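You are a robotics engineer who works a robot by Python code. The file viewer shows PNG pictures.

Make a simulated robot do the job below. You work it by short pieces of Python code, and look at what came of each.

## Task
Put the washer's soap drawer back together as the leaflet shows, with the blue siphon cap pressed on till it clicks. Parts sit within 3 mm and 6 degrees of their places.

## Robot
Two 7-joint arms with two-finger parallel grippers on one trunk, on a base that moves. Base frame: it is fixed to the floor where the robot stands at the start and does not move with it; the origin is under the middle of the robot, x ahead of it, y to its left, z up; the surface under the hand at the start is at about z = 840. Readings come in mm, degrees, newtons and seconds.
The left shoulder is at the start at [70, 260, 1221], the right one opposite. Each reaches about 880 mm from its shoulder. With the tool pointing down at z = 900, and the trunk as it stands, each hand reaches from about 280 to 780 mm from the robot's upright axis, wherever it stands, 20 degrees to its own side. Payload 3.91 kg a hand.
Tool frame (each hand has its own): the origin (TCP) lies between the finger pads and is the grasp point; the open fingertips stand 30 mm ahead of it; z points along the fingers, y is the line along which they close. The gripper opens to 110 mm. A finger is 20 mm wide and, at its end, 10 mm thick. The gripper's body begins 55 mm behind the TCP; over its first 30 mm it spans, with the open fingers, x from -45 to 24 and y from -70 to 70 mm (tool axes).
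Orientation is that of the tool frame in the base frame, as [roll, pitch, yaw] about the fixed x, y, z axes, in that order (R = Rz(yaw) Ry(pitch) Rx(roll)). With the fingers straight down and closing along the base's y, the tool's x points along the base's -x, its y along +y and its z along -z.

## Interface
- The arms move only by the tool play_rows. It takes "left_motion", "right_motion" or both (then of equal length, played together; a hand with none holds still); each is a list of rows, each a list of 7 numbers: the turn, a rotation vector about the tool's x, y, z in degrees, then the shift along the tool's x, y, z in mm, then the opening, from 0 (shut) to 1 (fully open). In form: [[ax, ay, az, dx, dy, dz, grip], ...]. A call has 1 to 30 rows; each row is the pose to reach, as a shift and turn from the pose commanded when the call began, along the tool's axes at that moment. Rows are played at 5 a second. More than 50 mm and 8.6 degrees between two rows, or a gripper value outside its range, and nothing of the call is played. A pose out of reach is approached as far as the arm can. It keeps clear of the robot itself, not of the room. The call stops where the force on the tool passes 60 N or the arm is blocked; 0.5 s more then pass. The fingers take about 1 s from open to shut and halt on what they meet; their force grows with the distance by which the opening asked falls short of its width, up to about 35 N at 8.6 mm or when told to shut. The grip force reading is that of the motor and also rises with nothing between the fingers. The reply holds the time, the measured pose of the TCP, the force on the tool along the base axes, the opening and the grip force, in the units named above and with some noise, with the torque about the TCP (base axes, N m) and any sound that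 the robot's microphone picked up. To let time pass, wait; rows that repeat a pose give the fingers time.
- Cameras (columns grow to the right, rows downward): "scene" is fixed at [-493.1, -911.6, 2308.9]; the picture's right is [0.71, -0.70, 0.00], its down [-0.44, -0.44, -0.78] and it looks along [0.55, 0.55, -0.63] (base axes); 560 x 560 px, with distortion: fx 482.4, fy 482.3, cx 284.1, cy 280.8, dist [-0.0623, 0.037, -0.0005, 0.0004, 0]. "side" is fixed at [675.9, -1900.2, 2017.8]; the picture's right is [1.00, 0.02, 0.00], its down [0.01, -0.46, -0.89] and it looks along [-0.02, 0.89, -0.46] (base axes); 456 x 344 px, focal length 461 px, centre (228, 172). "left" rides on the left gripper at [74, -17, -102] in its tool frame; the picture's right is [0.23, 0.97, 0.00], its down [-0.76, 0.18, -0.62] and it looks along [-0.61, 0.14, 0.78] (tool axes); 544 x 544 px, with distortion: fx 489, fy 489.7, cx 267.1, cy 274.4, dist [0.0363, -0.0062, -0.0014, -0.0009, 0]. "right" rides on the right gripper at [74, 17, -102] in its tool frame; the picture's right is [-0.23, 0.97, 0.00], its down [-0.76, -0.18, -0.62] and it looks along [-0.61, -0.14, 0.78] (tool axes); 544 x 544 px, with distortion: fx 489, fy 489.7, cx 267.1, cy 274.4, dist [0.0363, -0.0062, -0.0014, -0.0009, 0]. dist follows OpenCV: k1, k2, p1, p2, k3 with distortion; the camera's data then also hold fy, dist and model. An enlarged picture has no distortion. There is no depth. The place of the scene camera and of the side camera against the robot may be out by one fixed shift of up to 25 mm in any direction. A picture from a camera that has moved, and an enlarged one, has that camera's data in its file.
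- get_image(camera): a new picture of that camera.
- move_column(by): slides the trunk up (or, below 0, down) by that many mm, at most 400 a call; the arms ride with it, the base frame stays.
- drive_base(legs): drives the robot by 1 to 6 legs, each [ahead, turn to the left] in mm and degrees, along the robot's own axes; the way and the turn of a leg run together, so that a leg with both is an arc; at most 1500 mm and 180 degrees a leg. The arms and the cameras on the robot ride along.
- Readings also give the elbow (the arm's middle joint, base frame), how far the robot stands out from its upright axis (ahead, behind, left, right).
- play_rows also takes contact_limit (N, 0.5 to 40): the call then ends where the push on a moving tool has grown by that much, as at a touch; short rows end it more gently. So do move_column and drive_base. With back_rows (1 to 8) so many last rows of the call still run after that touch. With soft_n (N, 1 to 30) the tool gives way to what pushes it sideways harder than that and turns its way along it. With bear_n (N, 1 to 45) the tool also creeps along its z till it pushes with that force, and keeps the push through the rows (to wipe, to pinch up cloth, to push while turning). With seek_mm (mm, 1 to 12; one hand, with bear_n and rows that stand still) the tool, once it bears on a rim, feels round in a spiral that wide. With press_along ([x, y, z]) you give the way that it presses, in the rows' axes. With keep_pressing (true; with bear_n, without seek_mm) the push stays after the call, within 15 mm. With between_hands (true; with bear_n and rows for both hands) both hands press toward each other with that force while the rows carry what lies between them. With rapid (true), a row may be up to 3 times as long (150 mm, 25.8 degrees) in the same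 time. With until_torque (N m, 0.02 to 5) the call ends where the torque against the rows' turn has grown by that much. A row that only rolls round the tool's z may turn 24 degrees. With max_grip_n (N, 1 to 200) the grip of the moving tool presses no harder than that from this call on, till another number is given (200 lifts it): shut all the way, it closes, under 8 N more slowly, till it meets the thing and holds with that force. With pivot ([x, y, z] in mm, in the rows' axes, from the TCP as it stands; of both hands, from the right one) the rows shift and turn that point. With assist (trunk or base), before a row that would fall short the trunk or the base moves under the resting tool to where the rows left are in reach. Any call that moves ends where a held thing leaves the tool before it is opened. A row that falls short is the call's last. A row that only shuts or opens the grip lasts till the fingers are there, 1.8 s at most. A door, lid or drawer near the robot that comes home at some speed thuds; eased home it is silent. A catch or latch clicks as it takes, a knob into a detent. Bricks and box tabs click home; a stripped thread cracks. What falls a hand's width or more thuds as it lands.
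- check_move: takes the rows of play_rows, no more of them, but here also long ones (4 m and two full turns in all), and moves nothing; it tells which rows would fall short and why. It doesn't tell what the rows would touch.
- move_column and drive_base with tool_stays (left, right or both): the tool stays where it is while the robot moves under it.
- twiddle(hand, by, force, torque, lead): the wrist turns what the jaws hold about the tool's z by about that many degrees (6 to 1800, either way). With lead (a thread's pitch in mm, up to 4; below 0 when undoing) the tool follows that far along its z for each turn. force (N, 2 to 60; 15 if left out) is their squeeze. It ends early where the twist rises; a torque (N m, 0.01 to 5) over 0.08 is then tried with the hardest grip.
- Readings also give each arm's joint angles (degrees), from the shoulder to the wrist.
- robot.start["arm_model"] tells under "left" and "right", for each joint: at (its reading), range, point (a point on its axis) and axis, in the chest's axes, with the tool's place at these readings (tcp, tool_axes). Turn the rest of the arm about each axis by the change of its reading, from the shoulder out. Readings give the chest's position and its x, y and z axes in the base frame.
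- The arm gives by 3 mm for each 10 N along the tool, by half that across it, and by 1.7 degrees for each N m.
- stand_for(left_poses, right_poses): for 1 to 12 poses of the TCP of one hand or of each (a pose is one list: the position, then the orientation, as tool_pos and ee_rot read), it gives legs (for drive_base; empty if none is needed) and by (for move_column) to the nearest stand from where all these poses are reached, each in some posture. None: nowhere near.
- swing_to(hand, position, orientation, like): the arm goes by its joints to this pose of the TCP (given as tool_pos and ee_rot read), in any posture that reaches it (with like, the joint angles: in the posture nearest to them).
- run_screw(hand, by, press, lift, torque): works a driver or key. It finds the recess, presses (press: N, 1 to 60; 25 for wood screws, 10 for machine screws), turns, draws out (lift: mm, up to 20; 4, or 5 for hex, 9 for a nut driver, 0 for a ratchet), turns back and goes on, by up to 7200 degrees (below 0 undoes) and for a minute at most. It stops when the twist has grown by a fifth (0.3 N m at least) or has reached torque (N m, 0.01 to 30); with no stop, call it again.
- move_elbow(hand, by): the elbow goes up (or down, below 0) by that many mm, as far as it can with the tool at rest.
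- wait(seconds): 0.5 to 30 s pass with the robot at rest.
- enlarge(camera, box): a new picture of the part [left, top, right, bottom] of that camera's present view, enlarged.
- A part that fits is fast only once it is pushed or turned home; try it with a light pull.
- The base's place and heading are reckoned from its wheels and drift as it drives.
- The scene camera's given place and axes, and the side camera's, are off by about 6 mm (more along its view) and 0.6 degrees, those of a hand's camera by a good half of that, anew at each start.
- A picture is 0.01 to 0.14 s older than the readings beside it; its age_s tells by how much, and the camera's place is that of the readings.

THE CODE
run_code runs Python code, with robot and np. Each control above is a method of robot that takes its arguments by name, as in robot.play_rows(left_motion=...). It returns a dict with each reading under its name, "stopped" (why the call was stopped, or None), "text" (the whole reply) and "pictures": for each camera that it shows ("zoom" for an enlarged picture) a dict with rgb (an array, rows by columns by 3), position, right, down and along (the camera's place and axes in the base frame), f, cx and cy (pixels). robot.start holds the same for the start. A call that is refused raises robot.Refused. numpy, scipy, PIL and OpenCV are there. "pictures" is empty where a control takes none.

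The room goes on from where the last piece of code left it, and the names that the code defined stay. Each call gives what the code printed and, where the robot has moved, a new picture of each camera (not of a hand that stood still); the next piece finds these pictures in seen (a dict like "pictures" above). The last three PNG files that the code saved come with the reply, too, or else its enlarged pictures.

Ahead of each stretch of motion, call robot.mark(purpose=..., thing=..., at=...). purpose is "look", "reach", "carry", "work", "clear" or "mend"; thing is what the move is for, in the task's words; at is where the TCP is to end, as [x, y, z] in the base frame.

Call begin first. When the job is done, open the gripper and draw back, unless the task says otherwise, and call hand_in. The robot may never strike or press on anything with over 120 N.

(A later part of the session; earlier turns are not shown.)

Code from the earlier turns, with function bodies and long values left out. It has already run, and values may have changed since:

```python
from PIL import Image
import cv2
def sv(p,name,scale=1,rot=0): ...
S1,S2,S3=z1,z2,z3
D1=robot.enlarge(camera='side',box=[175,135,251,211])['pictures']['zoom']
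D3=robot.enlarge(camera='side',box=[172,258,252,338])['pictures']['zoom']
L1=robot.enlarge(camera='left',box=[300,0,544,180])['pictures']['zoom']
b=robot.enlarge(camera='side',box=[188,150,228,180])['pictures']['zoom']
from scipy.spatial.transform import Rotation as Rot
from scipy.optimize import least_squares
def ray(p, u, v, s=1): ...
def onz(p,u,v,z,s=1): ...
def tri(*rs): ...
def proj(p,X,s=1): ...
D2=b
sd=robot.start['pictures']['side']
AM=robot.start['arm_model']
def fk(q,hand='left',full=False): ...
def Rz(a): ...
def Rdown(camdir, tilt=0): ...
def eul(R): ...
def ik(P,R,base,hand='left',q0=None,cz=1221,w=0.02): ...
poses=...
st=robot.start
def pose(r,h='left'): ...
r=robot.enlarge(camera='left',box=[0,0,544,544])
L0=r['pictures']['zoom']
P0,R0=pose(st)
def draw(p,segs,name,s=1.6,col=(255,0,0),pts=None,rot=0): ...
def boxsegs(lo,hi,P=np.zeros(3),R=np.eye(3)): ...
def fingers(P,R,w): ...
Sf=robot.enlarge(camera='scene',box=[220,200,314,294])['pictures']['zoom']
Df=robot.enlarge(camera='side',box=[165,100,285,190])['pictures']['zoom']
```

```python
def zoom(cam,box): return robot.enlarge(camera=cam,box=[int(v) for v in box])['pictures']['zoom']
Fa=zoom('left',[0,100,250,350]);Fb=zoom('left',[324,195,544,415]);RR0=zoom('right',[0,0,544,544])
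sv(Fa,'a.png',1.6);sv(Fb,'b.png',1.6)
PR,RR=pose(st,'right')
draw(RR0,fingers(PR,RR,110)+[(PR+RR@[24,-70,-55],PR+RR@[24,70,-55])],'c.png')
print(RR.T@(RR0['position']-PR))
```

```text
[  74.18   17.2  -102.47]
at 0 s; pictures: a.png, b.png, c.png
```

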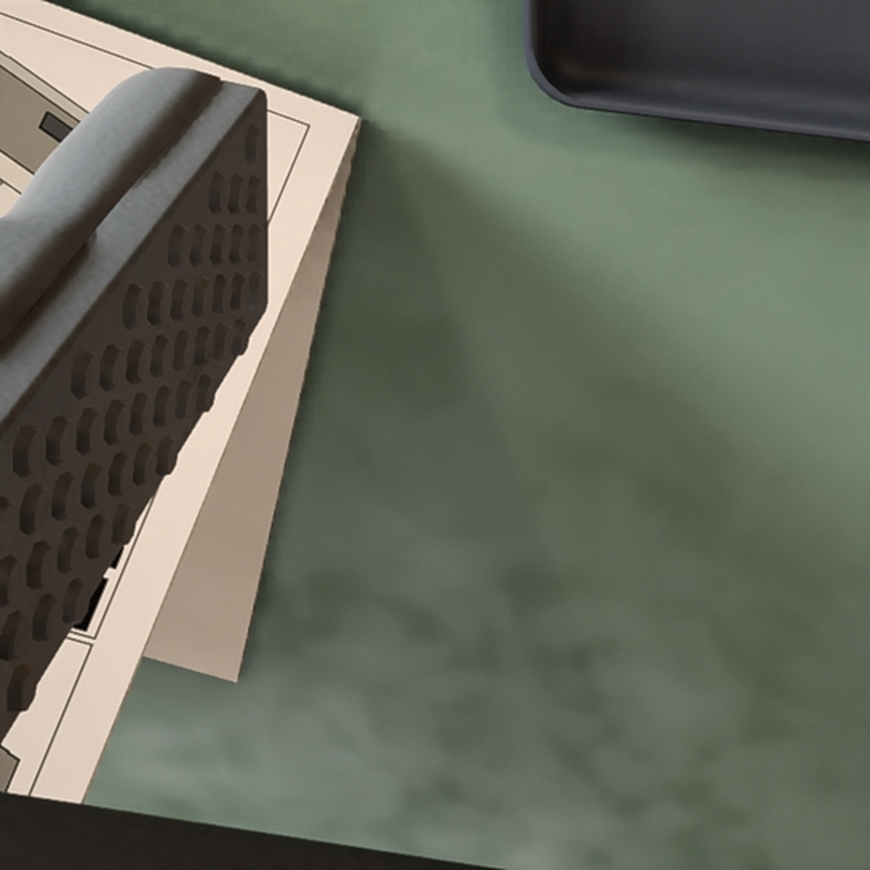

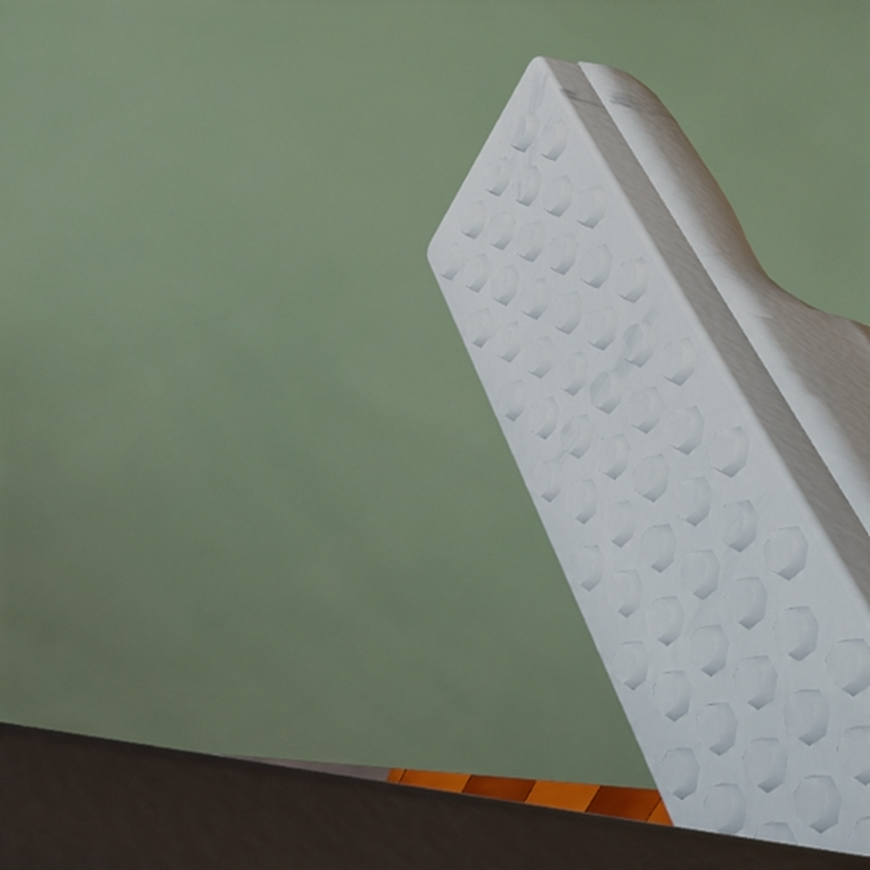

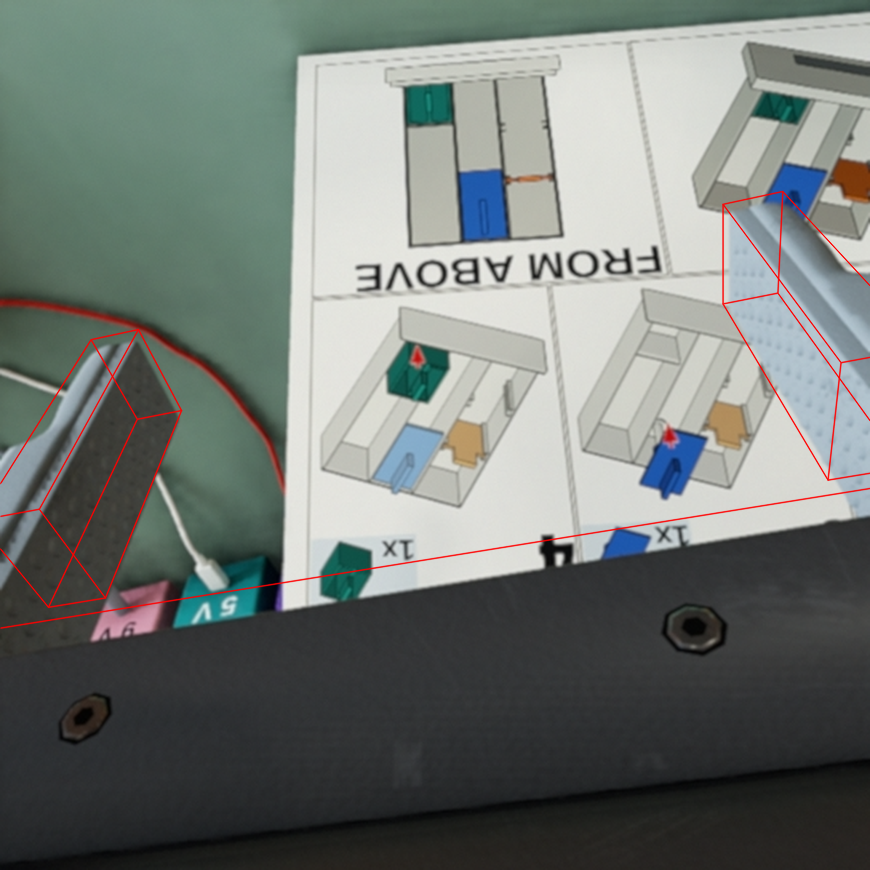

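```python
def camR(p):
    M=np.c_[p['right'],p['down'],p['along']];U,_,V=np.linalg.svd(M);return U@V
def cor(p,c):
    C=camR(p);C2=C@Rot.from_rotvec(np.radians(c[3:6])).as_matrix()
    q=dict(p);q['position']=np.array(p['position'])+C@c[:3];q['right'],q['down'],q['along']=C2.T;return q
print(np.round(R0.T@camR(L0),4).tolist(),np.round(RR.T@camR(RR0),4).tolist())
def mount(sg):
    t=np.array([74.4,-17.2*sg,-102.2]);al=np.array([-0.6066,0.1425*sg,0.7822]);al/=np.linalg.norm(al)
    rt=np.cross(al,[0,0,1.]);rt/=np.linalg.norm(rt);return t,np.c_[rt,np.cross(al,rt),al]
print(mount(1)[1].round(4).tolist())
def intool(p,sg=1):
    t,C=mount(sg);q=dict(p);q['position']=t;q['right'],q['down'],q['along']=C.T;return q
def lined(p,A,B,uv,s):
    a,b=proj(p,np.array([A,B],float),s);d=(b-a)/np.linalg.norm(b-a);e=np.array(uv)-a;return d[0]*e[1]-d[1]*e[0]
def fres(cl,cr,g):
    y,z,w,sx,sy,sz=g;o=[]
    a=cor(intool(Fa),cl);b=cor(intool(Fb),cl);l=cor(intool(L0),cl);r=cor(intool(RR0,-1),cr)
    o+=list((proj(a,[w,-y,z],1.6)[0]-(267,87))/3)+list((proj(a,[-w,-y,z],1.6)[0]-(268,308))/3)
    o+=[lined(a,[w,-y,z],[w,-y,0],(0,426),1.6)/3,lined(a,[-w,-y,z],[-w,-y,0],(0,742),1.6)/3]
    o+=list((proj(b,[w,y,z],1.6)[0]-(536,53))/3)+list((proj(b,[-w,y,z],1.6)[0]-(425,255))/3)
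    o+=[lined(b,[w,y,z],[w,y,0],(869,622),1.6)/3,lined(b,[-w,y,z],[-w,y,0],(674,826),1.6)/3]
    o+=list((proj(l,[sx,-sy,sz],1.6)[0]-(169,642))/1.5)+list((proj(l,[sx,sy,sz],1.6)[0]-(826,734))/1.5)
    o+=list((proj(r,[sx,-sy,sz],1.6)[0]-(85,717))/1.5)+list((proj(r,[sx,sy,sz],1.6)[0]-(694,627))/1.5)
    o+=list((proj(r,[w,-y,z],1.6)[0]-(139,342))/2)+list((proj(r,[-w,-y,z],1.6)[0]-(179,418))/2)
    o+=list((proj(r,[w,y,z],1.6)[0]-(730,212))/2)+list((proj(r,[-w,y,z],1.6)[0]-(730,311))/2)
    o+=list(cl[:3]/3)+list(cr[:3]/3)+list(cl[3:]/.3)+list(cr[3:]/.3)+[(y-55.8)/.5,(z-30)/.5,(w-10)/.3,(sx-24)/3]
    return o
s=least_squares(lambda x:fres(x[:6],x[6:12],x[12:]),np.r_[np.zeros(12),55.8,30,10,24,25,-65])
print(s.x[:6],s.x[6:12],s.x[12:],s.fun, np.sqrt(np.diag(np.linalg.inv(s.jac.T@s.jac))))
FX=s.x.copy();CL=s.x[:6].copy()
print('offset in tool',mount(1)[1]@CL[:3])
Ld=zoom('left',[315,25,410,120]);sv(Ld,'a.png',1.6)
Sd=zoom('scene',[240,290,280,330]);sv(Sd,'b.png',1.5)
```

```text
[[0.2298, -0.7621, -0.6054], [0.9732, 0.1788, 0.1444], [-0.0018, -0.6223, 0.7827]] [[-0.2275, -0.7608, -0.6079], [0.9738, -0.1781, -0.1415], [-0.0006, -0.6241, 0.7813]]
[[0.2287, -0.7614, -0.6066], [0.9735, 0.1789, 0.1425], [-0.0, -0.6231, 0.7822]]
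[-1.52 -0.23  4.28 -0.08  0.04 -0.09] [-1.08 -0.15 -0.92  0.3   0.21  0.16] [ 56.11  29.92   9.87  23.95  25.05 -65.06] [-0.17  0.06 -0.19 -0.02  0.66 -0.16  0.13  0.15 -0.03 -0.27  0.32 -0.44 -0.17 -0.18  0.07  0.    0.04 -0.22 -0.16  0.4  -0.48 -0.82  0.67  0.66
  0.18  0.2   0.02 -0.67 -0.51 -0.08  1.43 -0.36 -0.05 -0.31 -0.25  0.12 -0.29  1.02  0.69  0.55  0.62 -0.16 -0.44 -0.02] [0.43 0.51 1.12 0.16 0.16 0.08 0.38 0.55 1.17 0.18 0.15 0.13 0.41 0.49 0.11 0.68 0.39 0.96]
offset in tool [-2.77 -0.91  3.49]
at 0 s; pictures: a.png, b.png
```

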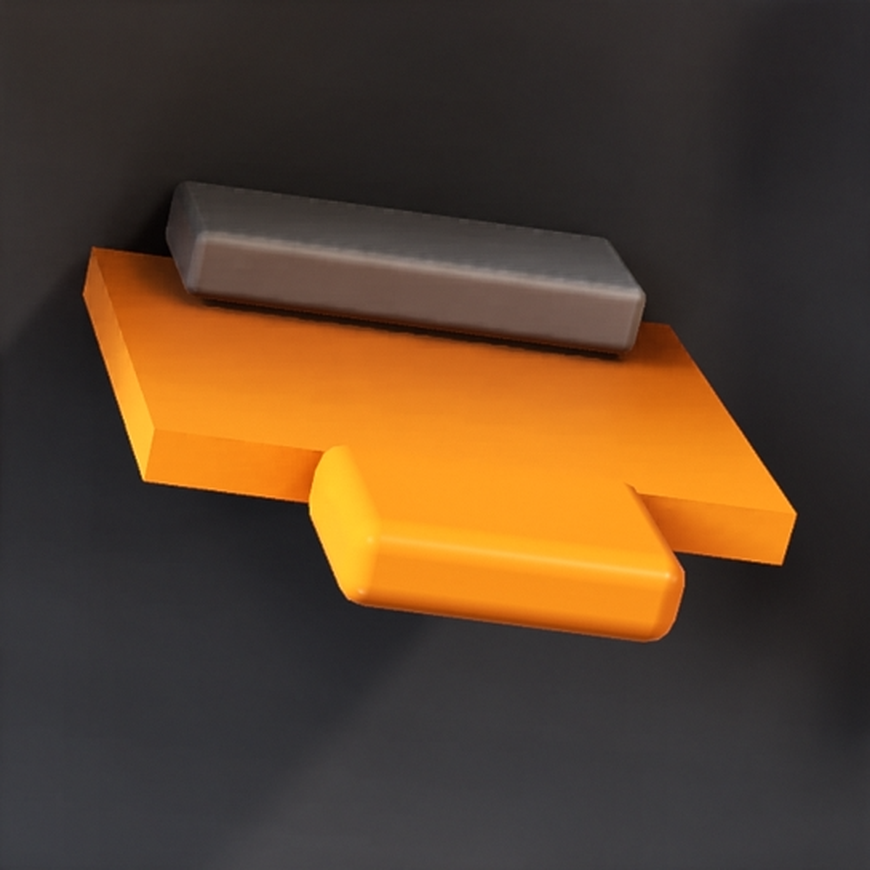

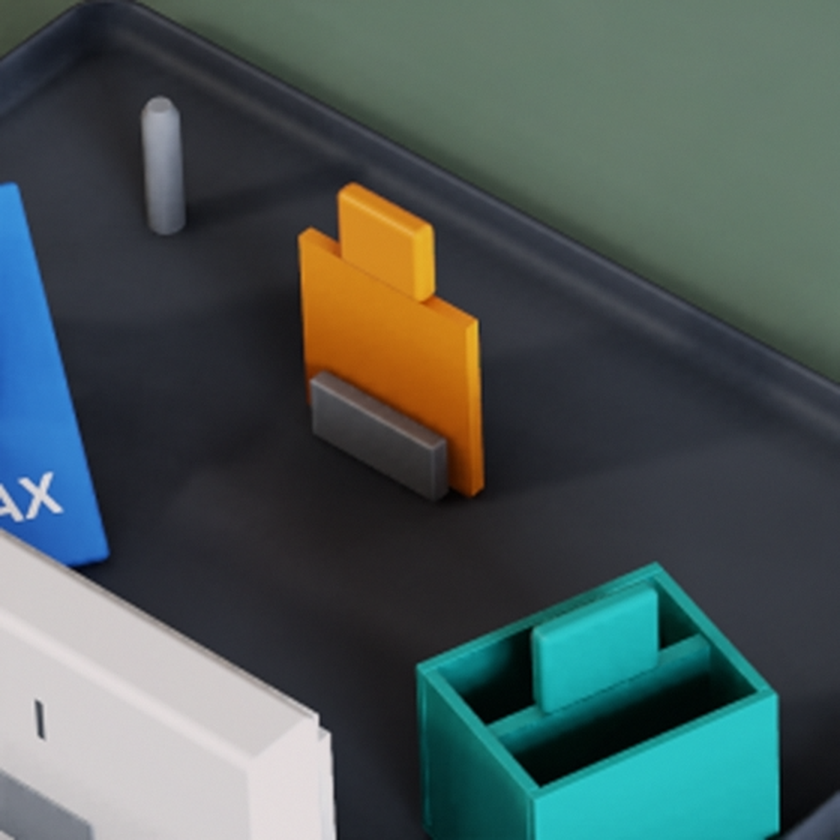

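```python
OBS=[ # name, list of (cam,pic,uv,scale)
('dRL',[('S',S3,(331,105),1.5),('D',D3,(673,130),2)]),('dRR',[('S',S3,(685,276),1.5),('D',D3,(744,383),2)]),
('dFL',[('S',S3,(130,456),1.5),('D',D3,(168,167),2)]),('dFR',[('S',S3,(541,675),1.5),('D',D3,(201,447),2)]),
('dFRb',[('S',S3,(506,758),1.5),('D',D3,(200,561),2)]),('dpeg',[('S',S3,(480,240),1.5),('D',D3,(656,276),2)]),
('ga',[('S',Sd,(417,665),1.5),('D',D2,(388,543),2)]),('gb',[('S',Sd,(657,563),1.5),('D',D2,(630,570),2)]),
('gc',[('S',Sd,(778,693),1.5),('D',D2,(577,660),2)]),('gd',[('S',Sd,(535,798),1.5),('D',D2,(331,633),2)]),
('gdb',[('S',S1,(511,550),1.5),('D',D1,(362,455),2)]),
('crl',[('S',S1,(224,254),1.5),('D',D2,(442,172),2)]),('crr',[('S',S1,(302,240),1.5),('D',D2,(595,205),2),('L',L1,(726,193),1.6)]),
('cfr',[('S',S1,(338,389),1.5),('D',D2,(459,499),2)]),
('tpeg',[('S',Sd,(161,104),1.5),('L',L1,(622,451),1.6)]),
('vL',[('S',Sd,(299,234),1.5),('L',Ld,(796,513),1.6)]),('vR',[('S',Sd,(468,323),1.5),('L',Ld,(155,428),1.6)]),
('vRb',[('S',Sd,(473,497),1.5),('L',Ld,(93,247),1.6)]),
('lfL',[('S',S2,(52,415),1.5),('L',Fa,(361,118),1.6)]),
('lfR',[('S',S2,(470,799),1.5),('R',RR0,(298,56),1.6)]),
('lfT',[('S',S2,(241,41),1.5),('D',Df,(796,356),2)]),
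]
def bares(x,ret=False):
    C={'S':x[:6],'D':x[6:12],'L':CL,'R':FX[6:12]};o=[];X=x[12:].reshape(-1,3)
    for (n,ob),Xi in zip(OBS,X):
        for c,p,uv,s_ in ob:
            q=cor(p,C[c]);dist=(Xi-q['position'])@q['along']
            o+=list((proj(q,Xi,s_)[0]-uv)/s_/p['f']*dist/0.7)
    o+=list((proj(cor(Sf,C['S']),P0+R0@[10,-65,30],1.6)[0]-(525,788))/3)+list((proj(cor(Sf,C['S']),P0+R0@[10,56,30],1.6)[0]-(334,666))/3)
    o+=list((proj(cor(Df,C['D']),PR+RR@[0,-65,30],2)[0]-(430,606))/2)
    o+=list(x[:3]/15)+list(x[3:6]/.5)+list(x[6:9]/15)+list(x[9:12]/.5)
    return o
X0=[tri(*[ray(p,*uv,s_) for c,p,uv,s_ in ob])[0] for n,ob in OBS]
s=least_squares(bares,np.r_[np.zeros(12),np.ravel(X0)])
CS,CD=s.x[:6].copy(),s.x[6:12].copy();print(CS,CD,np.abs(s.fun).max(),np.sqrt(np.mean(s.fun**2)))
PT={n:X for (n,_),X in zip(OBS,s.x[12:].reshape(-1,3))}
sg=np.sqrt(np.diag(np.linalg.inv(s.jac.T@s.jac)))[12:].reshape(-1,3)
for (n,X),e in zip(PT.items(),sg): print(n,X,e)
zt=PT['dFRb'][2]
print('table edge',onz(cor(S3,CS),0,550,zt,1.5),onz(cor(S3,CS),470,840,zt,1.5),onz(cor(D3,CD),110,0,zt,2),onz(cor(D3,CD),85,680,zt,2),onz(cor(D1,CD),127,145,zt,2),onz(cor(D1,CD),104,680,zt,2))
```

```text
[ 4.06 -5.28 -7.96  0.09 -0.19  0.1 ] [-7.74 -1.79 -7.49 -0.06 -0.4  -0.08] 0.9957325770246049 0.3039959808447687
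dRL [ 665.07 -563.05  895.6 ] [1.99 2.73 2.21]
dRR [ 694.56 -713.71  894.07] [2.26 3.19 2.59]
dFL [ 451.02 -597.35  900.3 ] [2.56 2.61 2.5 ]
dFR [ 483.13 -760.26  899.97] [2.83 3.02 2.84]
dFRb [ 480.62 -761.78  841.89] [2.98 3.07 2.93]
dpeg [ 658.44 -641.57  883.45] [2.19 2.94 2.42]
ga [489.24 230.29 891.58] [1.12 1.65 2.14]
gb [545.47 218.19 891.42] [1.08 1.59 2.07]
gc [535.67 171.96 892.63] [1.09 1.56 1.98]
gd [479.45 184.31 892.51] [1.15 1.61 2.06]
gdb [478.74 183.46 848.05] [1.25 1.64 2.17]
crl [489.58 419.52 895.3 ] [1.17 2.06 2.6 ]
crr [527.78 399.76 895.4 ] [0.79 1.45 2.43]
cfr [497.3  339.19 845.67] [1.18 1.86 2.51]
tpeg [580.01 413.69 877.79] [1.36 2.02 3.45]
vL [560.54 345.53 893.81] [0.99 1.26 2.63]
vR [565.51 297.93 894.99] [0.9  0.92 2.28]
vRb [565.89 298.56 844.43] [0.85 0.88 2.4 ]
lfL [666.77 142.33 844.96] [0.97 0.61 1.89]
lfR [ 598.45 -272.3   848.1 ] [0.93 0.86 3.14]
lfT [ 813.87  116.78 1103.1 ] [1.77 1.67 1.84]
table edge [ 415.19 -570.18  841.89] [ 440.74 -768.43  841.89] [ 397.64 -412.12  841.89] [ 443.44 -823.18  841.89] [289.18 613.35 841.89] [360.11 -50.08 841.89]
at 0 s; pictures: none, as the robot has not moved
```

```python
from scipy.spatial.transform import Slerp
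MT,MC=mount(1)
def toolof(p):
    R=camR(p)@MC.T;return np.array(p['position'])-R@MT,R
def now():
    return toolof(robot.get_image(camera='left')['pictures']['left'])
def show(r):
    print('t',r.get('t'),'stop',r['stopped'],'pos',r['left_tool_pos'],'rot',r['left_ee_rot'],'F',r['left_ft_force'],'T',r['left_wrist_torque'],'open',r['left_opening'],r['left_grasp_force'],'q',r['left_joint angles'])
    for l in r['text'].split('\n'):
        if not l.startswith(('t:','left_tool','left_ee','left_ft_force:','left_wrist_torque:','left_open','left_grasp','left_joint','left_elbow','right_','trunk','stands','chest axes')): print('   ',l)
def mkrows(P0,R0,g0,wps,v=40,w=7.5,blend=25,n=None,ease=True):
    # wps: list of (P,R,grip); rounded corners, eased ends
    Ps=[np.array(P0,float)]+[np.array(a[0],float) for a in wps];Rs=Rot.from_matrix([R0]+[a[1] for a in wps]);gs=[g0]+[a[2] for a in wps]
    d=[max(np.linalg.norm(Ps[i+1]-Ps[i])/v,np.degrees((Rs[i].inv()*Rs[i+1]).magnitude())/w,1e-3) for i in range(len(wps))]
    T=np.r_[0,np.cumsum(d)];sl=Slerp(T,Rs);Ps=np.array(Ps)
    if n is None: n=int(np.ceil(T[-1]+(1.6 if ease else 0)))
    wt=np.ones(n)
    if ease and n>=4: wt[0]=wt[-1]=.4;wt[1]=wt[-2]=.8
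    ts=np.clip(np.cumsum(wt)/wt.sum()*T[-1],0,T[-1]);rows=[]
    for t in ts:
        h=min(blend/v,t,T[-1]-t);tt=t+np.linspace(-h,h,9)
        P=np.array([np.interp(tt,T,Ps[:,k]).mean() for k in range(3)])
        rv=np.degrees((Rs[0].inv()*sl(t)).as_rotvec())
        rows.append([float(x) for x in np.r_[rv,R0.T@(P-Ps[0]),np.interp(t,T,gs)]])
    return rows
G=[1.0];LOG=[]
def go(wps,extra=[],v=40,w=7.5,blend=25,n=None,ease=True,check=False,start=None,**kw):
    P,R=now() if start is None else start
    rows=mkrows(P,R,G[0],wps,v,w,blend,n,ease)
    for g in extra: rows.append(rows[-1][:6]+[g])
    if check: print(len(rows),robot.check_move(left_motion=rows)['text']);return
    r=robot.play_rows(left_motion=rows,**kw);G[0]=rows[-1][6];LOG.append(r);show(r);return r
for i in range(3): P,R=now();print(P,eul(R))
Rg=Rdown(96)
wp=[([565.2,322,962],Rg,.33)]
go(wp,check=True)
robot.mark(purpose='reach',thing='orange divider',at=[565,322,921])
r=go(wp)
P,R=now();print(P,eul(R))
La=zoom('left',[0,0,544,544]);sv(La,'a.png',1.6)
```

```text
[ 551.68  252.63 1130.5 ] [-179.99   -0.08  179.96]
[ 551.68  252.63 1130.5 ] [-179.99   -0.08  179.96]
[ 551.68  252.63 1130.5 ] [-179.99   -0.08  179.96]
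13 every row is in reach
t 3.3 stop None pos [566.9, 321.7, 962.5] rot [-179.7, 0.0, 96.3] F [-0.6, 0.5, 0.8] T [0.03, -0.02, 0.01] open 36.2 0.1 q [109.5, 34.3, -125.4, 91.5, -65.6, 15.6, 61.8]
    left joints allow a turn about the tool's z of: [240.0, -110.0]
    robot x, y, heading: [0.8, 1.5, 0.0]
    chest position: [0.3, 1.4, 1219.5]
[564.91 321.77 961.51] [-179.78    0.05   96.24]
at 3 s; pictures: scene, left, side, a.png
```

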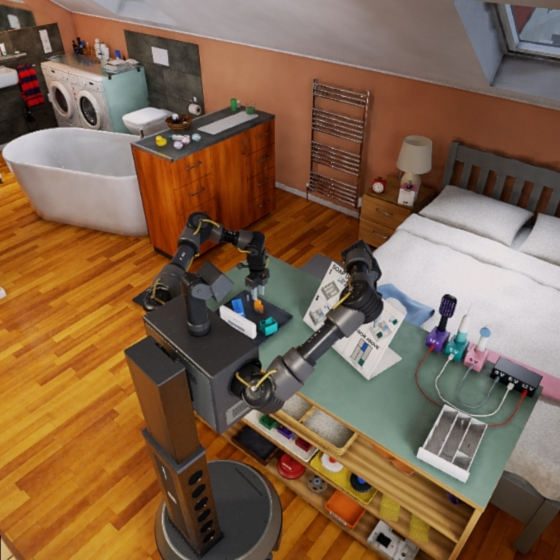

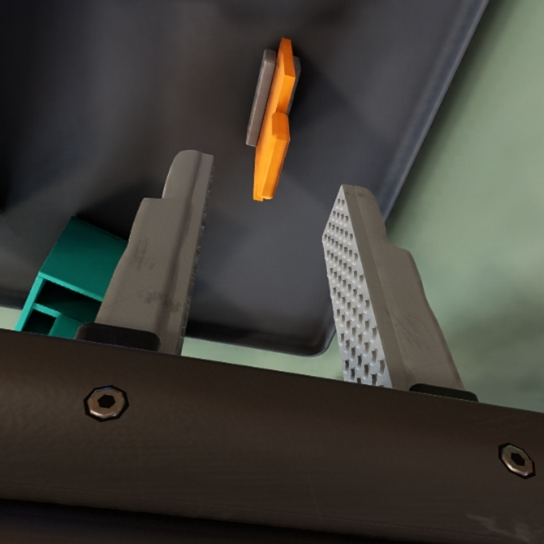

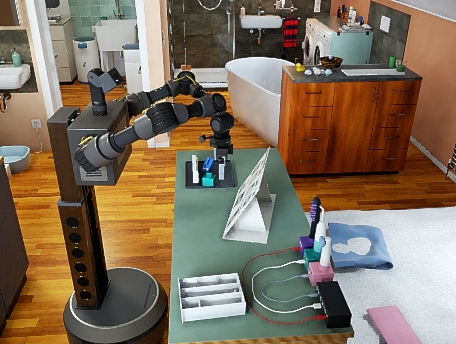

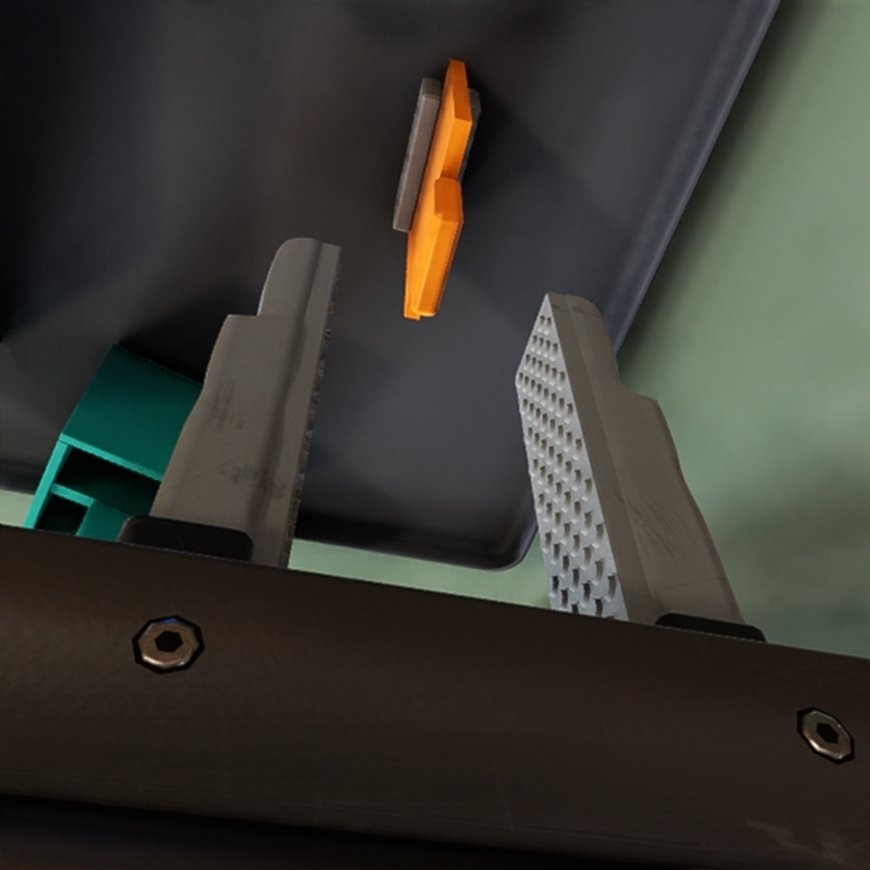

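```python
Lb=zoom('left',[185,25,365,205]);sv(Lb,'a.png',1.6)
Rv=Rz(96);Pv=np.array([565.2,322,844.4])
draw(cor(Lb,CL),boxsegs((-24,-2.2,0),(24,2.2,50),Pv,Rv)+boxsegs((-11,-3,50),(11,3,68),Pv,Rv),'b.png')
Pa,Ra=now()
Sa=zoom('scene',[215,270,295,350]);draw(cor(Sa,CS),fingers(Pa,Ra,37),'c.png')
Da=zoom('side',[185,135,250,190])
for n,uv in [('ga',(62,437))]: print(proj(cor(La,CL),[PT['gb'],PT['gb']-[0,0,46]],1.6))
```

```text
[[253.54 516.53]
 [277.09 422.33]]
at 3 s; pictures: a.png, b.png, c.png
```

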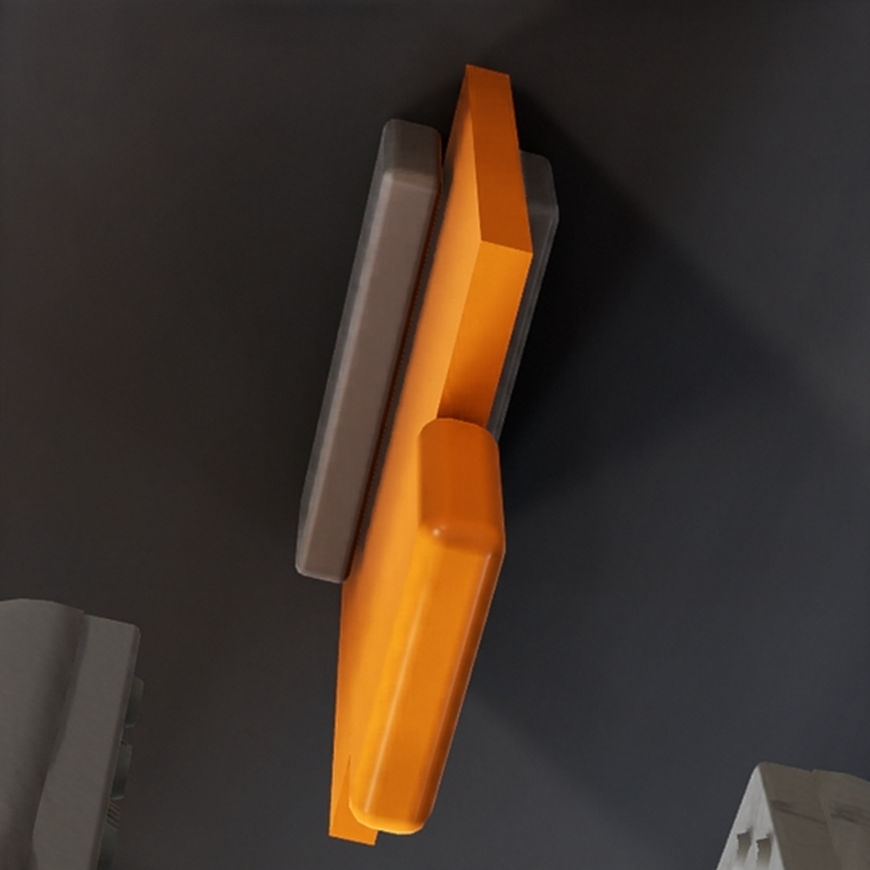

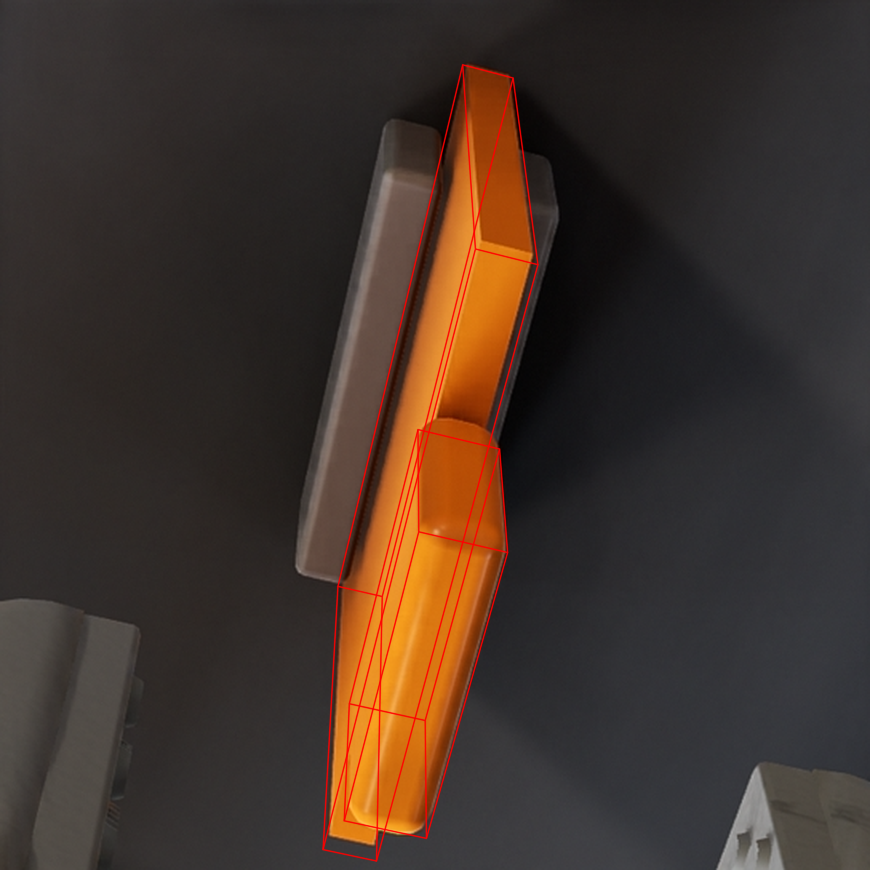

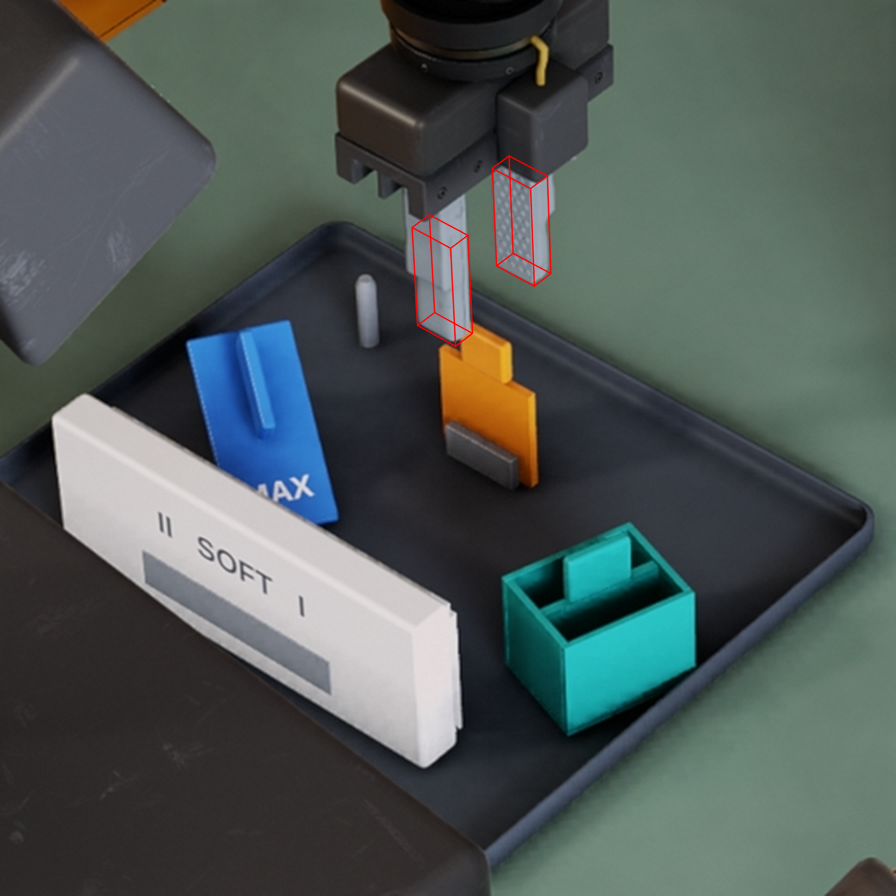

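```python
def mmres(q,X,uv,s_):
    return list((proj(q,X,s_)[0]-uv)/s_/q['f']*((X-q['position'])@q['along']))
# divider frame: x along width (96 deg), y toward the front
dobs=[(Lb,(1,1,0),(467,64)),(Lb,(1,-1,0),(509,74)),(Lb,(1,1,1),(481,240)),(Lb,(1,-1,1),(532,253)),(Lb,(-1,1,1),(330,835)),(Lb,(-1,-1,1),(375,845)),
(Ld,(1,1,1),(796,513)),(Ld,(1,-1,1),(782,565)),(Ld,(-1,1,1),(155,428)),(Ld,(-1,-1,1),(145,481)),(Ld,(-1,1,0),(93,247)),(Ld,(-1,-1,0),(83,293)),(Ld,(1,1,0),(668,324))]
def f(x):
    o=[]
    for p,c,uv in dobs: o+=mmres(cor(p,CL),x[:3]+Rz(x[3])@(np.array(c)*x[4:7]),uv,1.6)
    return o
s=least_squares(f,[565,322,844,96,24,2,50]);print(s.x,np.abs(s.fun).max());DV=s.x.copy()
Pg=np.array([DV[0],DV[1],DV[2]+DV[6]+27]);Rg=Rdown(DV[3]);print(Pg)
assert np.linalg.norm(Pg-[565.2,322,921])<4
r=go([(Pg,Rg,.2)],v=25,extra=[0,0],max_grip_n=30)
Pc,Rc=now();print(Pc,eul(Rc))
Lc=zoom('left',[165,25,385,245])
if 2.5<r['left_opening']<8:
    robot.mark(purpose='carry',thing='orange divider',at=[598,-602,921])
    r=go([(Pg+[0,0,45],Rg,0),([565,300,1020],Rg,0)],v=30)
    Le=zoom('left',[165,25,385,245]);sv(Lc,'a.png',1.6);sv(Le,'b.png',1.6)
```

```text
[565.21 322.36 844.28  96.08  23.8    1.83  48.58] 0.07176529771608568
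[565.21 322.36 919.86]
t 5.6 stop None pos [566.1, 321.6, 921.1] rot [179.7, 0.1, 95.9] F [1.4, -1.0, 0.7] T [-0.02, 0.02, 0.02] open 4.8 33.3 q [104.6, 34.3, -125.6, 90.2, -62.5, 11.7, 60.9]
    left_mean force: [-0.17, 0.05, 0.36]
    left joints allow a turn about the tool's z of: [240.0, -110.0]
    robot x, y, heading: [0.8, 1.5, 0.0]
    chest position: [0.1, 1.1, 1219.5]
[565.6  322.32 919.96] [179.85   0.09  95.63]
t 7.3 stop None pos [564.6, 299.6, 1022.5] rot [180.0, -0.3, 96.3] F [-0.1, -0.3, -0.9] T [-0.01, 0.0, 0.02] open 4.8 33.0 q [115.2, 32.3, -122.8, 92.9, -70.5, 20.0, 64.2]
    left joints allow a turn about the tool's z of: [240.0, -110.0]
    robot x, y, heading: [0.8, 1.5, 0.0]
    chest position: [0.3, 1.0, 1220.4]
at 7 s; pictures: scene, left, side, a.png, b.png
```

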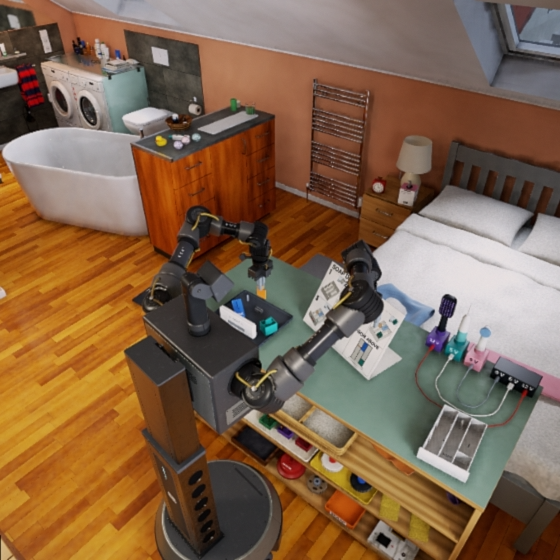

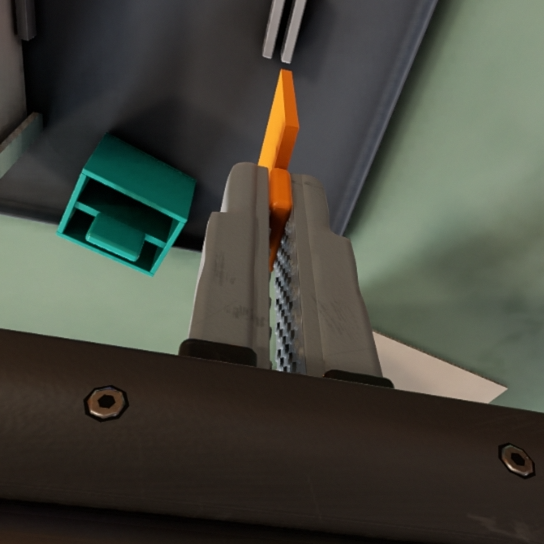

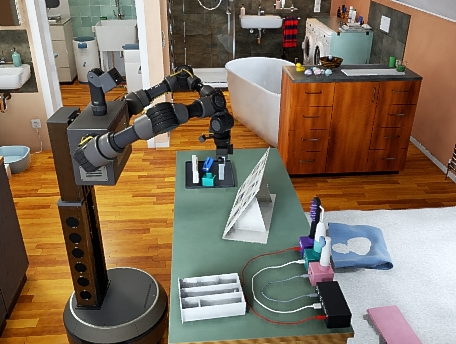

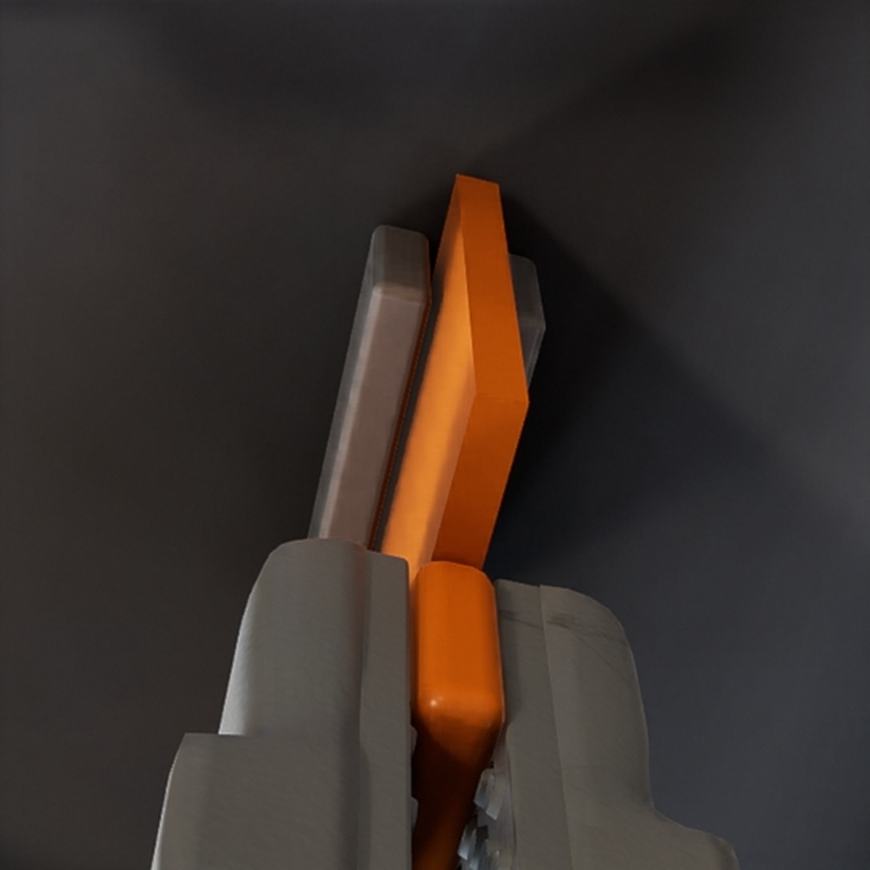

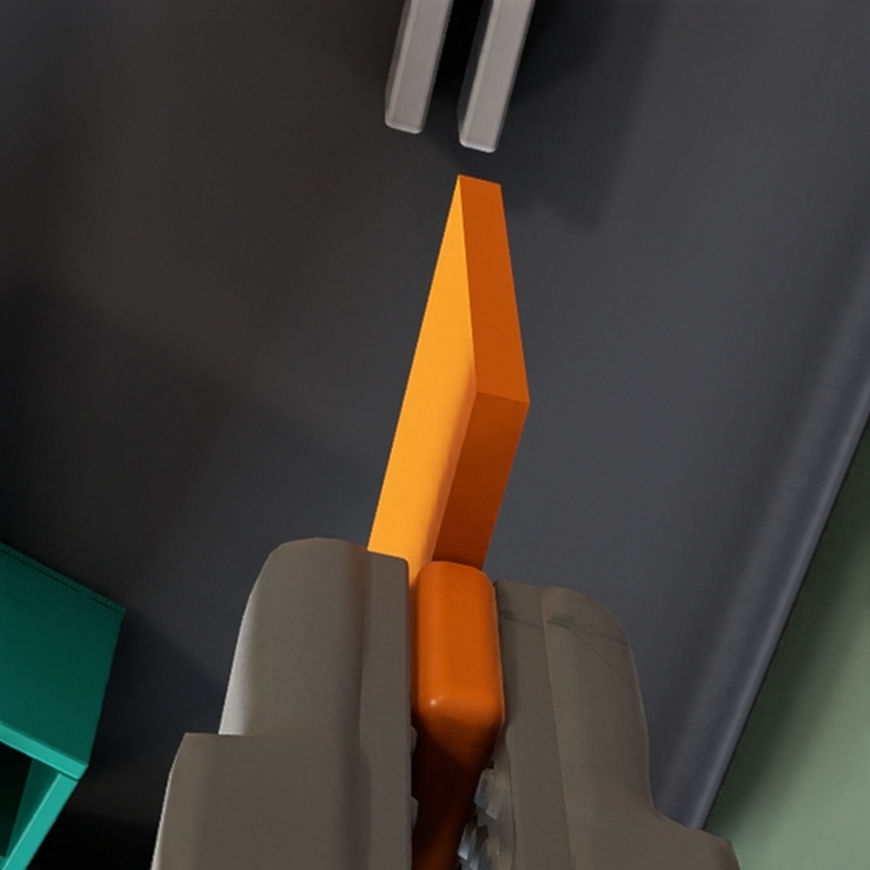

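```python
Lg0=zoom('left',[45,120,205,280]);Lp0=zoom('left',[0,0,190,190]);sv(Lg0,'a.png',1.6);sv(Lp0,'b.png',1.6)
Pe,Re=now()
r=robot.drive_base(legs=[[0,-77],[220,0]]);show(r)
P,R=now();print(P,eul(R))
Sl=zoom('scene',[295,255,425,385]);sv(Sl,'c.png',1.6)
```

```text
t 13.0 stop None pos [462.5, -700.8, 1021.8] rot [179.9, -0.2, 18.8] F [0.1, 0.4, 0.2] T [-0.01, -0.02, 0.0] open 4.8 33.5 q [115.1, 32.2, -122.7, 92.9, -70.6, 19.9, 64.3]
    robot x, y, heading: [46.2, -213.9, -77.6]
    chest position: [48.2, -214.1, 1221.5]
[ 460.68 -699.62 1021.1 ] [-179.99   -0.23   18.64]
at 13 s; pictures: scene, right, left, side, a.png, b.png, c.png
```

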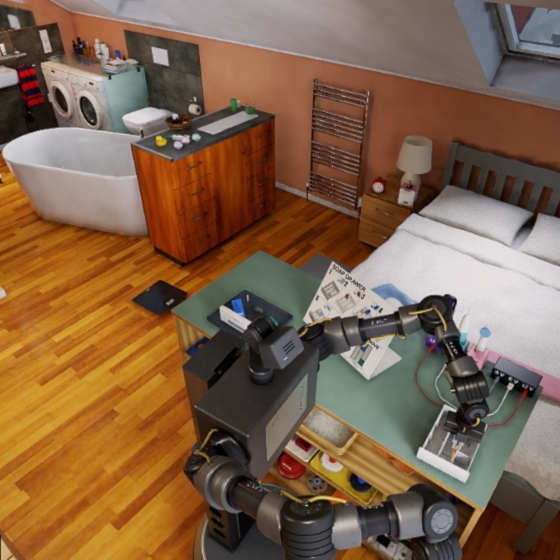

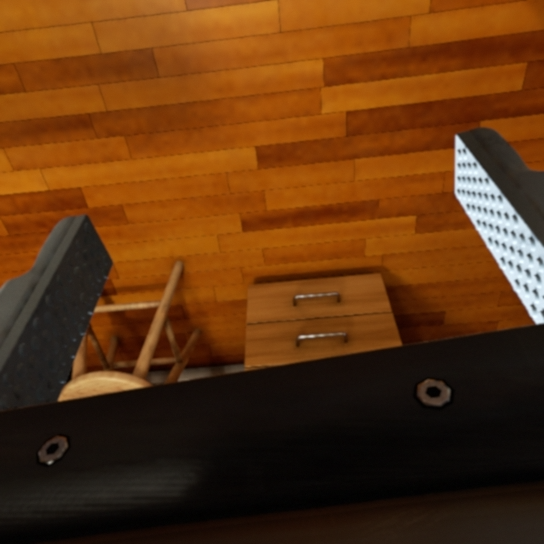

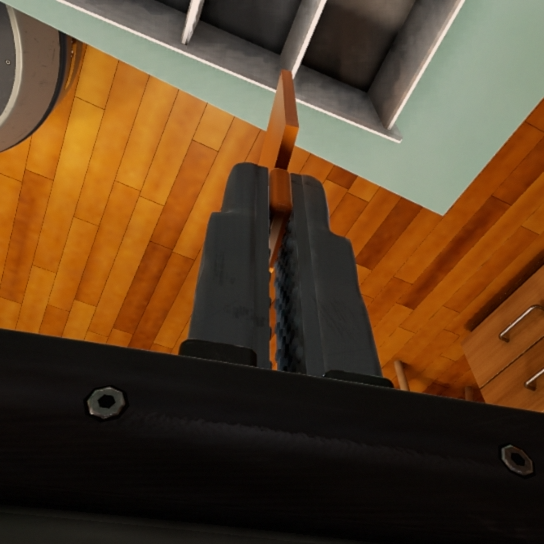

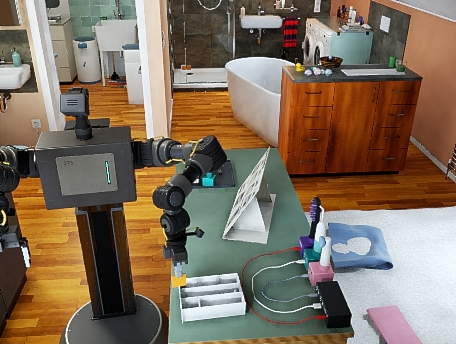

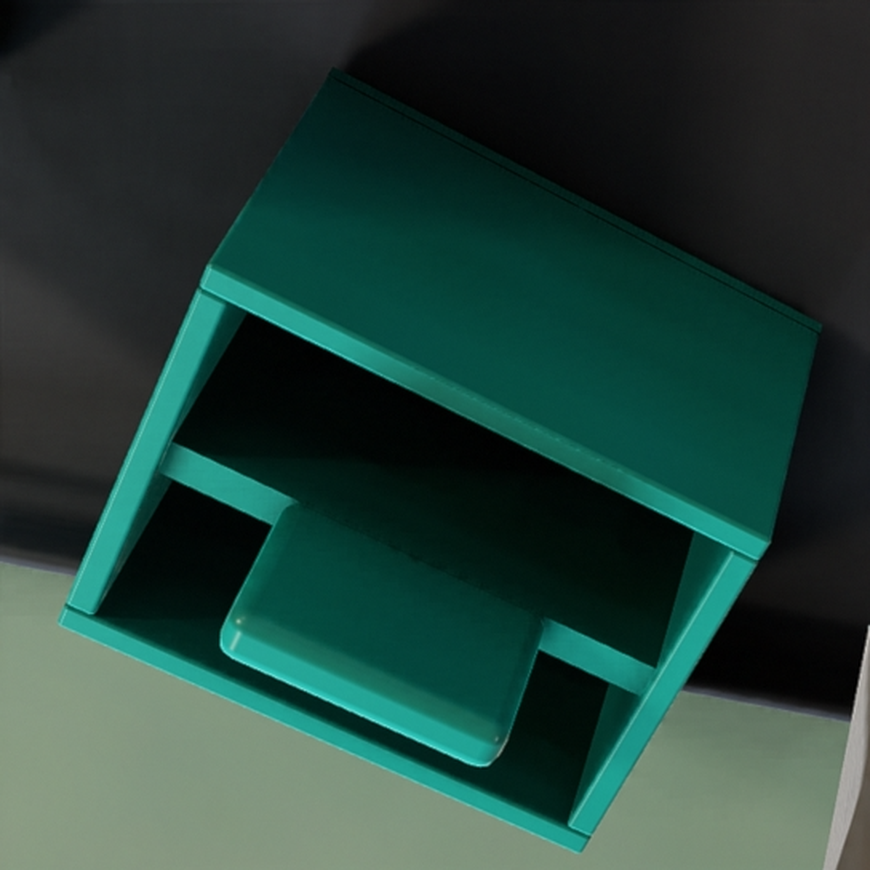

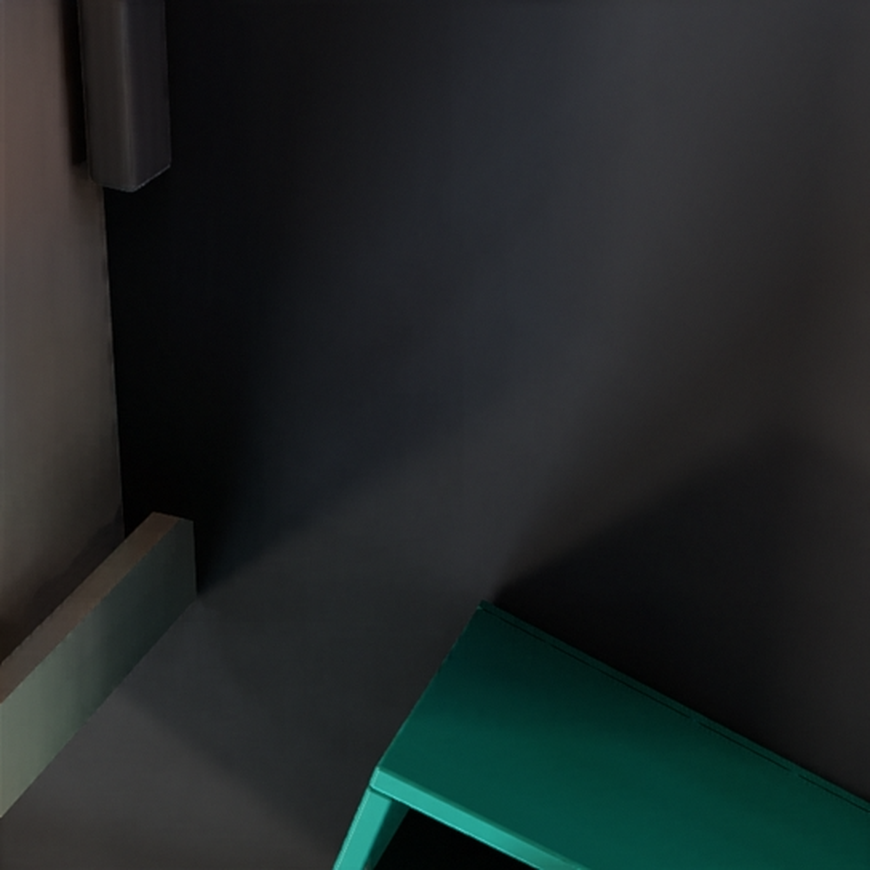

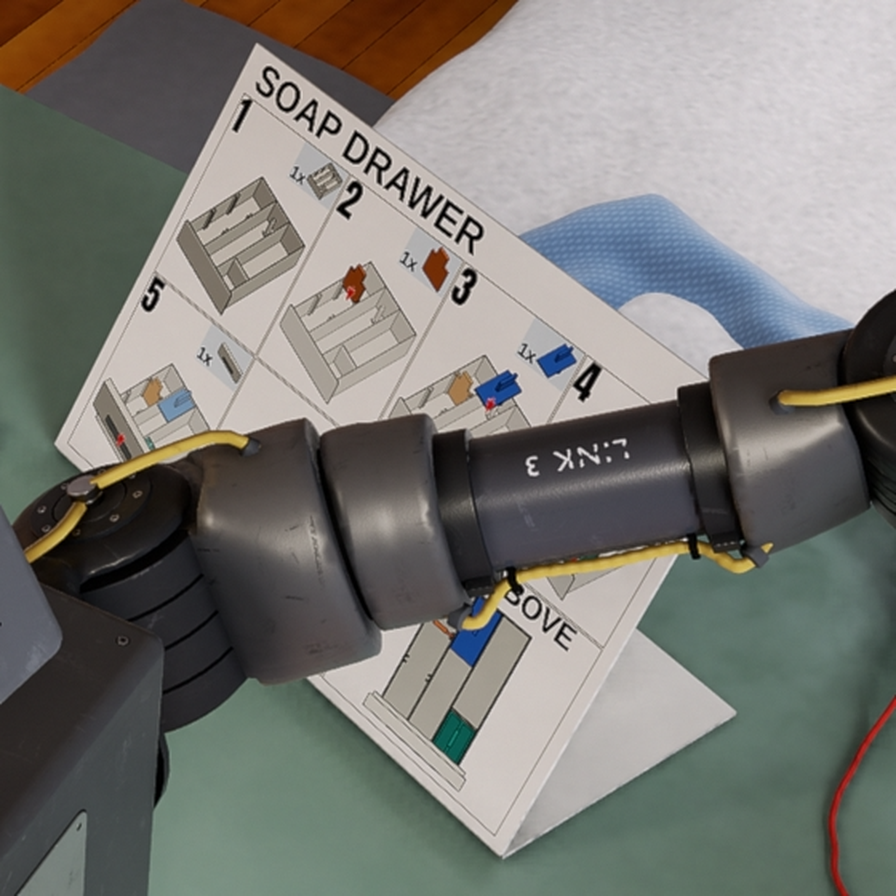

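```python
H0=zoom('left',[170,0,470,300]);sv(H0,'a.png',1.6)
sl=onz(cor(D3,CD),509,158,891,2);print('slot at left wall',sl)
print('front R top by hand',onz(cor(H0,CL),(401-170)*870/300,142*870/300,900,1.6),PT['dFR'])
Pt=sl+Rz(11)@[0,-22,0];Pt[2]=1000;print(Pt)
wp=[(Pt,Rdown(101),0)]
go(wp,check=True)
r=go(wp);print(r['left_elbow'])
H1=zoom('left',[0,0,544,544]);sv(H1,'b.png',1.6)
H2=zoom('left',[200,0,380,180]);sv(H2,'c.png',1.6)
```

```text
slot at left wall [ 594.73 -577.69  891.  ]
front R top by hand [ 474.79 -763.82  900.  ] [ 483.13 -760.26  899.97]
[ 598.93 -599.29 1000.  ]
13 every row is in reach
t 16.3 stop None pos [602.2, -601.6, 1000.1] rot [-179.9, -0.1, 101.0] F [-0.5, -0.1, -0.1] T [-0.01, 0.03, -0.01] open 4.8 33.2 q [117.8, 55.4, -125.2, 99.5, -75.8, 13.3, 129.6]
    left joints allow a turn about the tool's z of: [300.0, -40.0]
    robot x, y, heading: [46.2, -213.9, -77.6]
    chest position: [48.0, -215.0, 1220.2]
[652.0, -374.0, 1315.8]
at 16 s; pictures: scene, left, side, a.png, b.png, c.png
```

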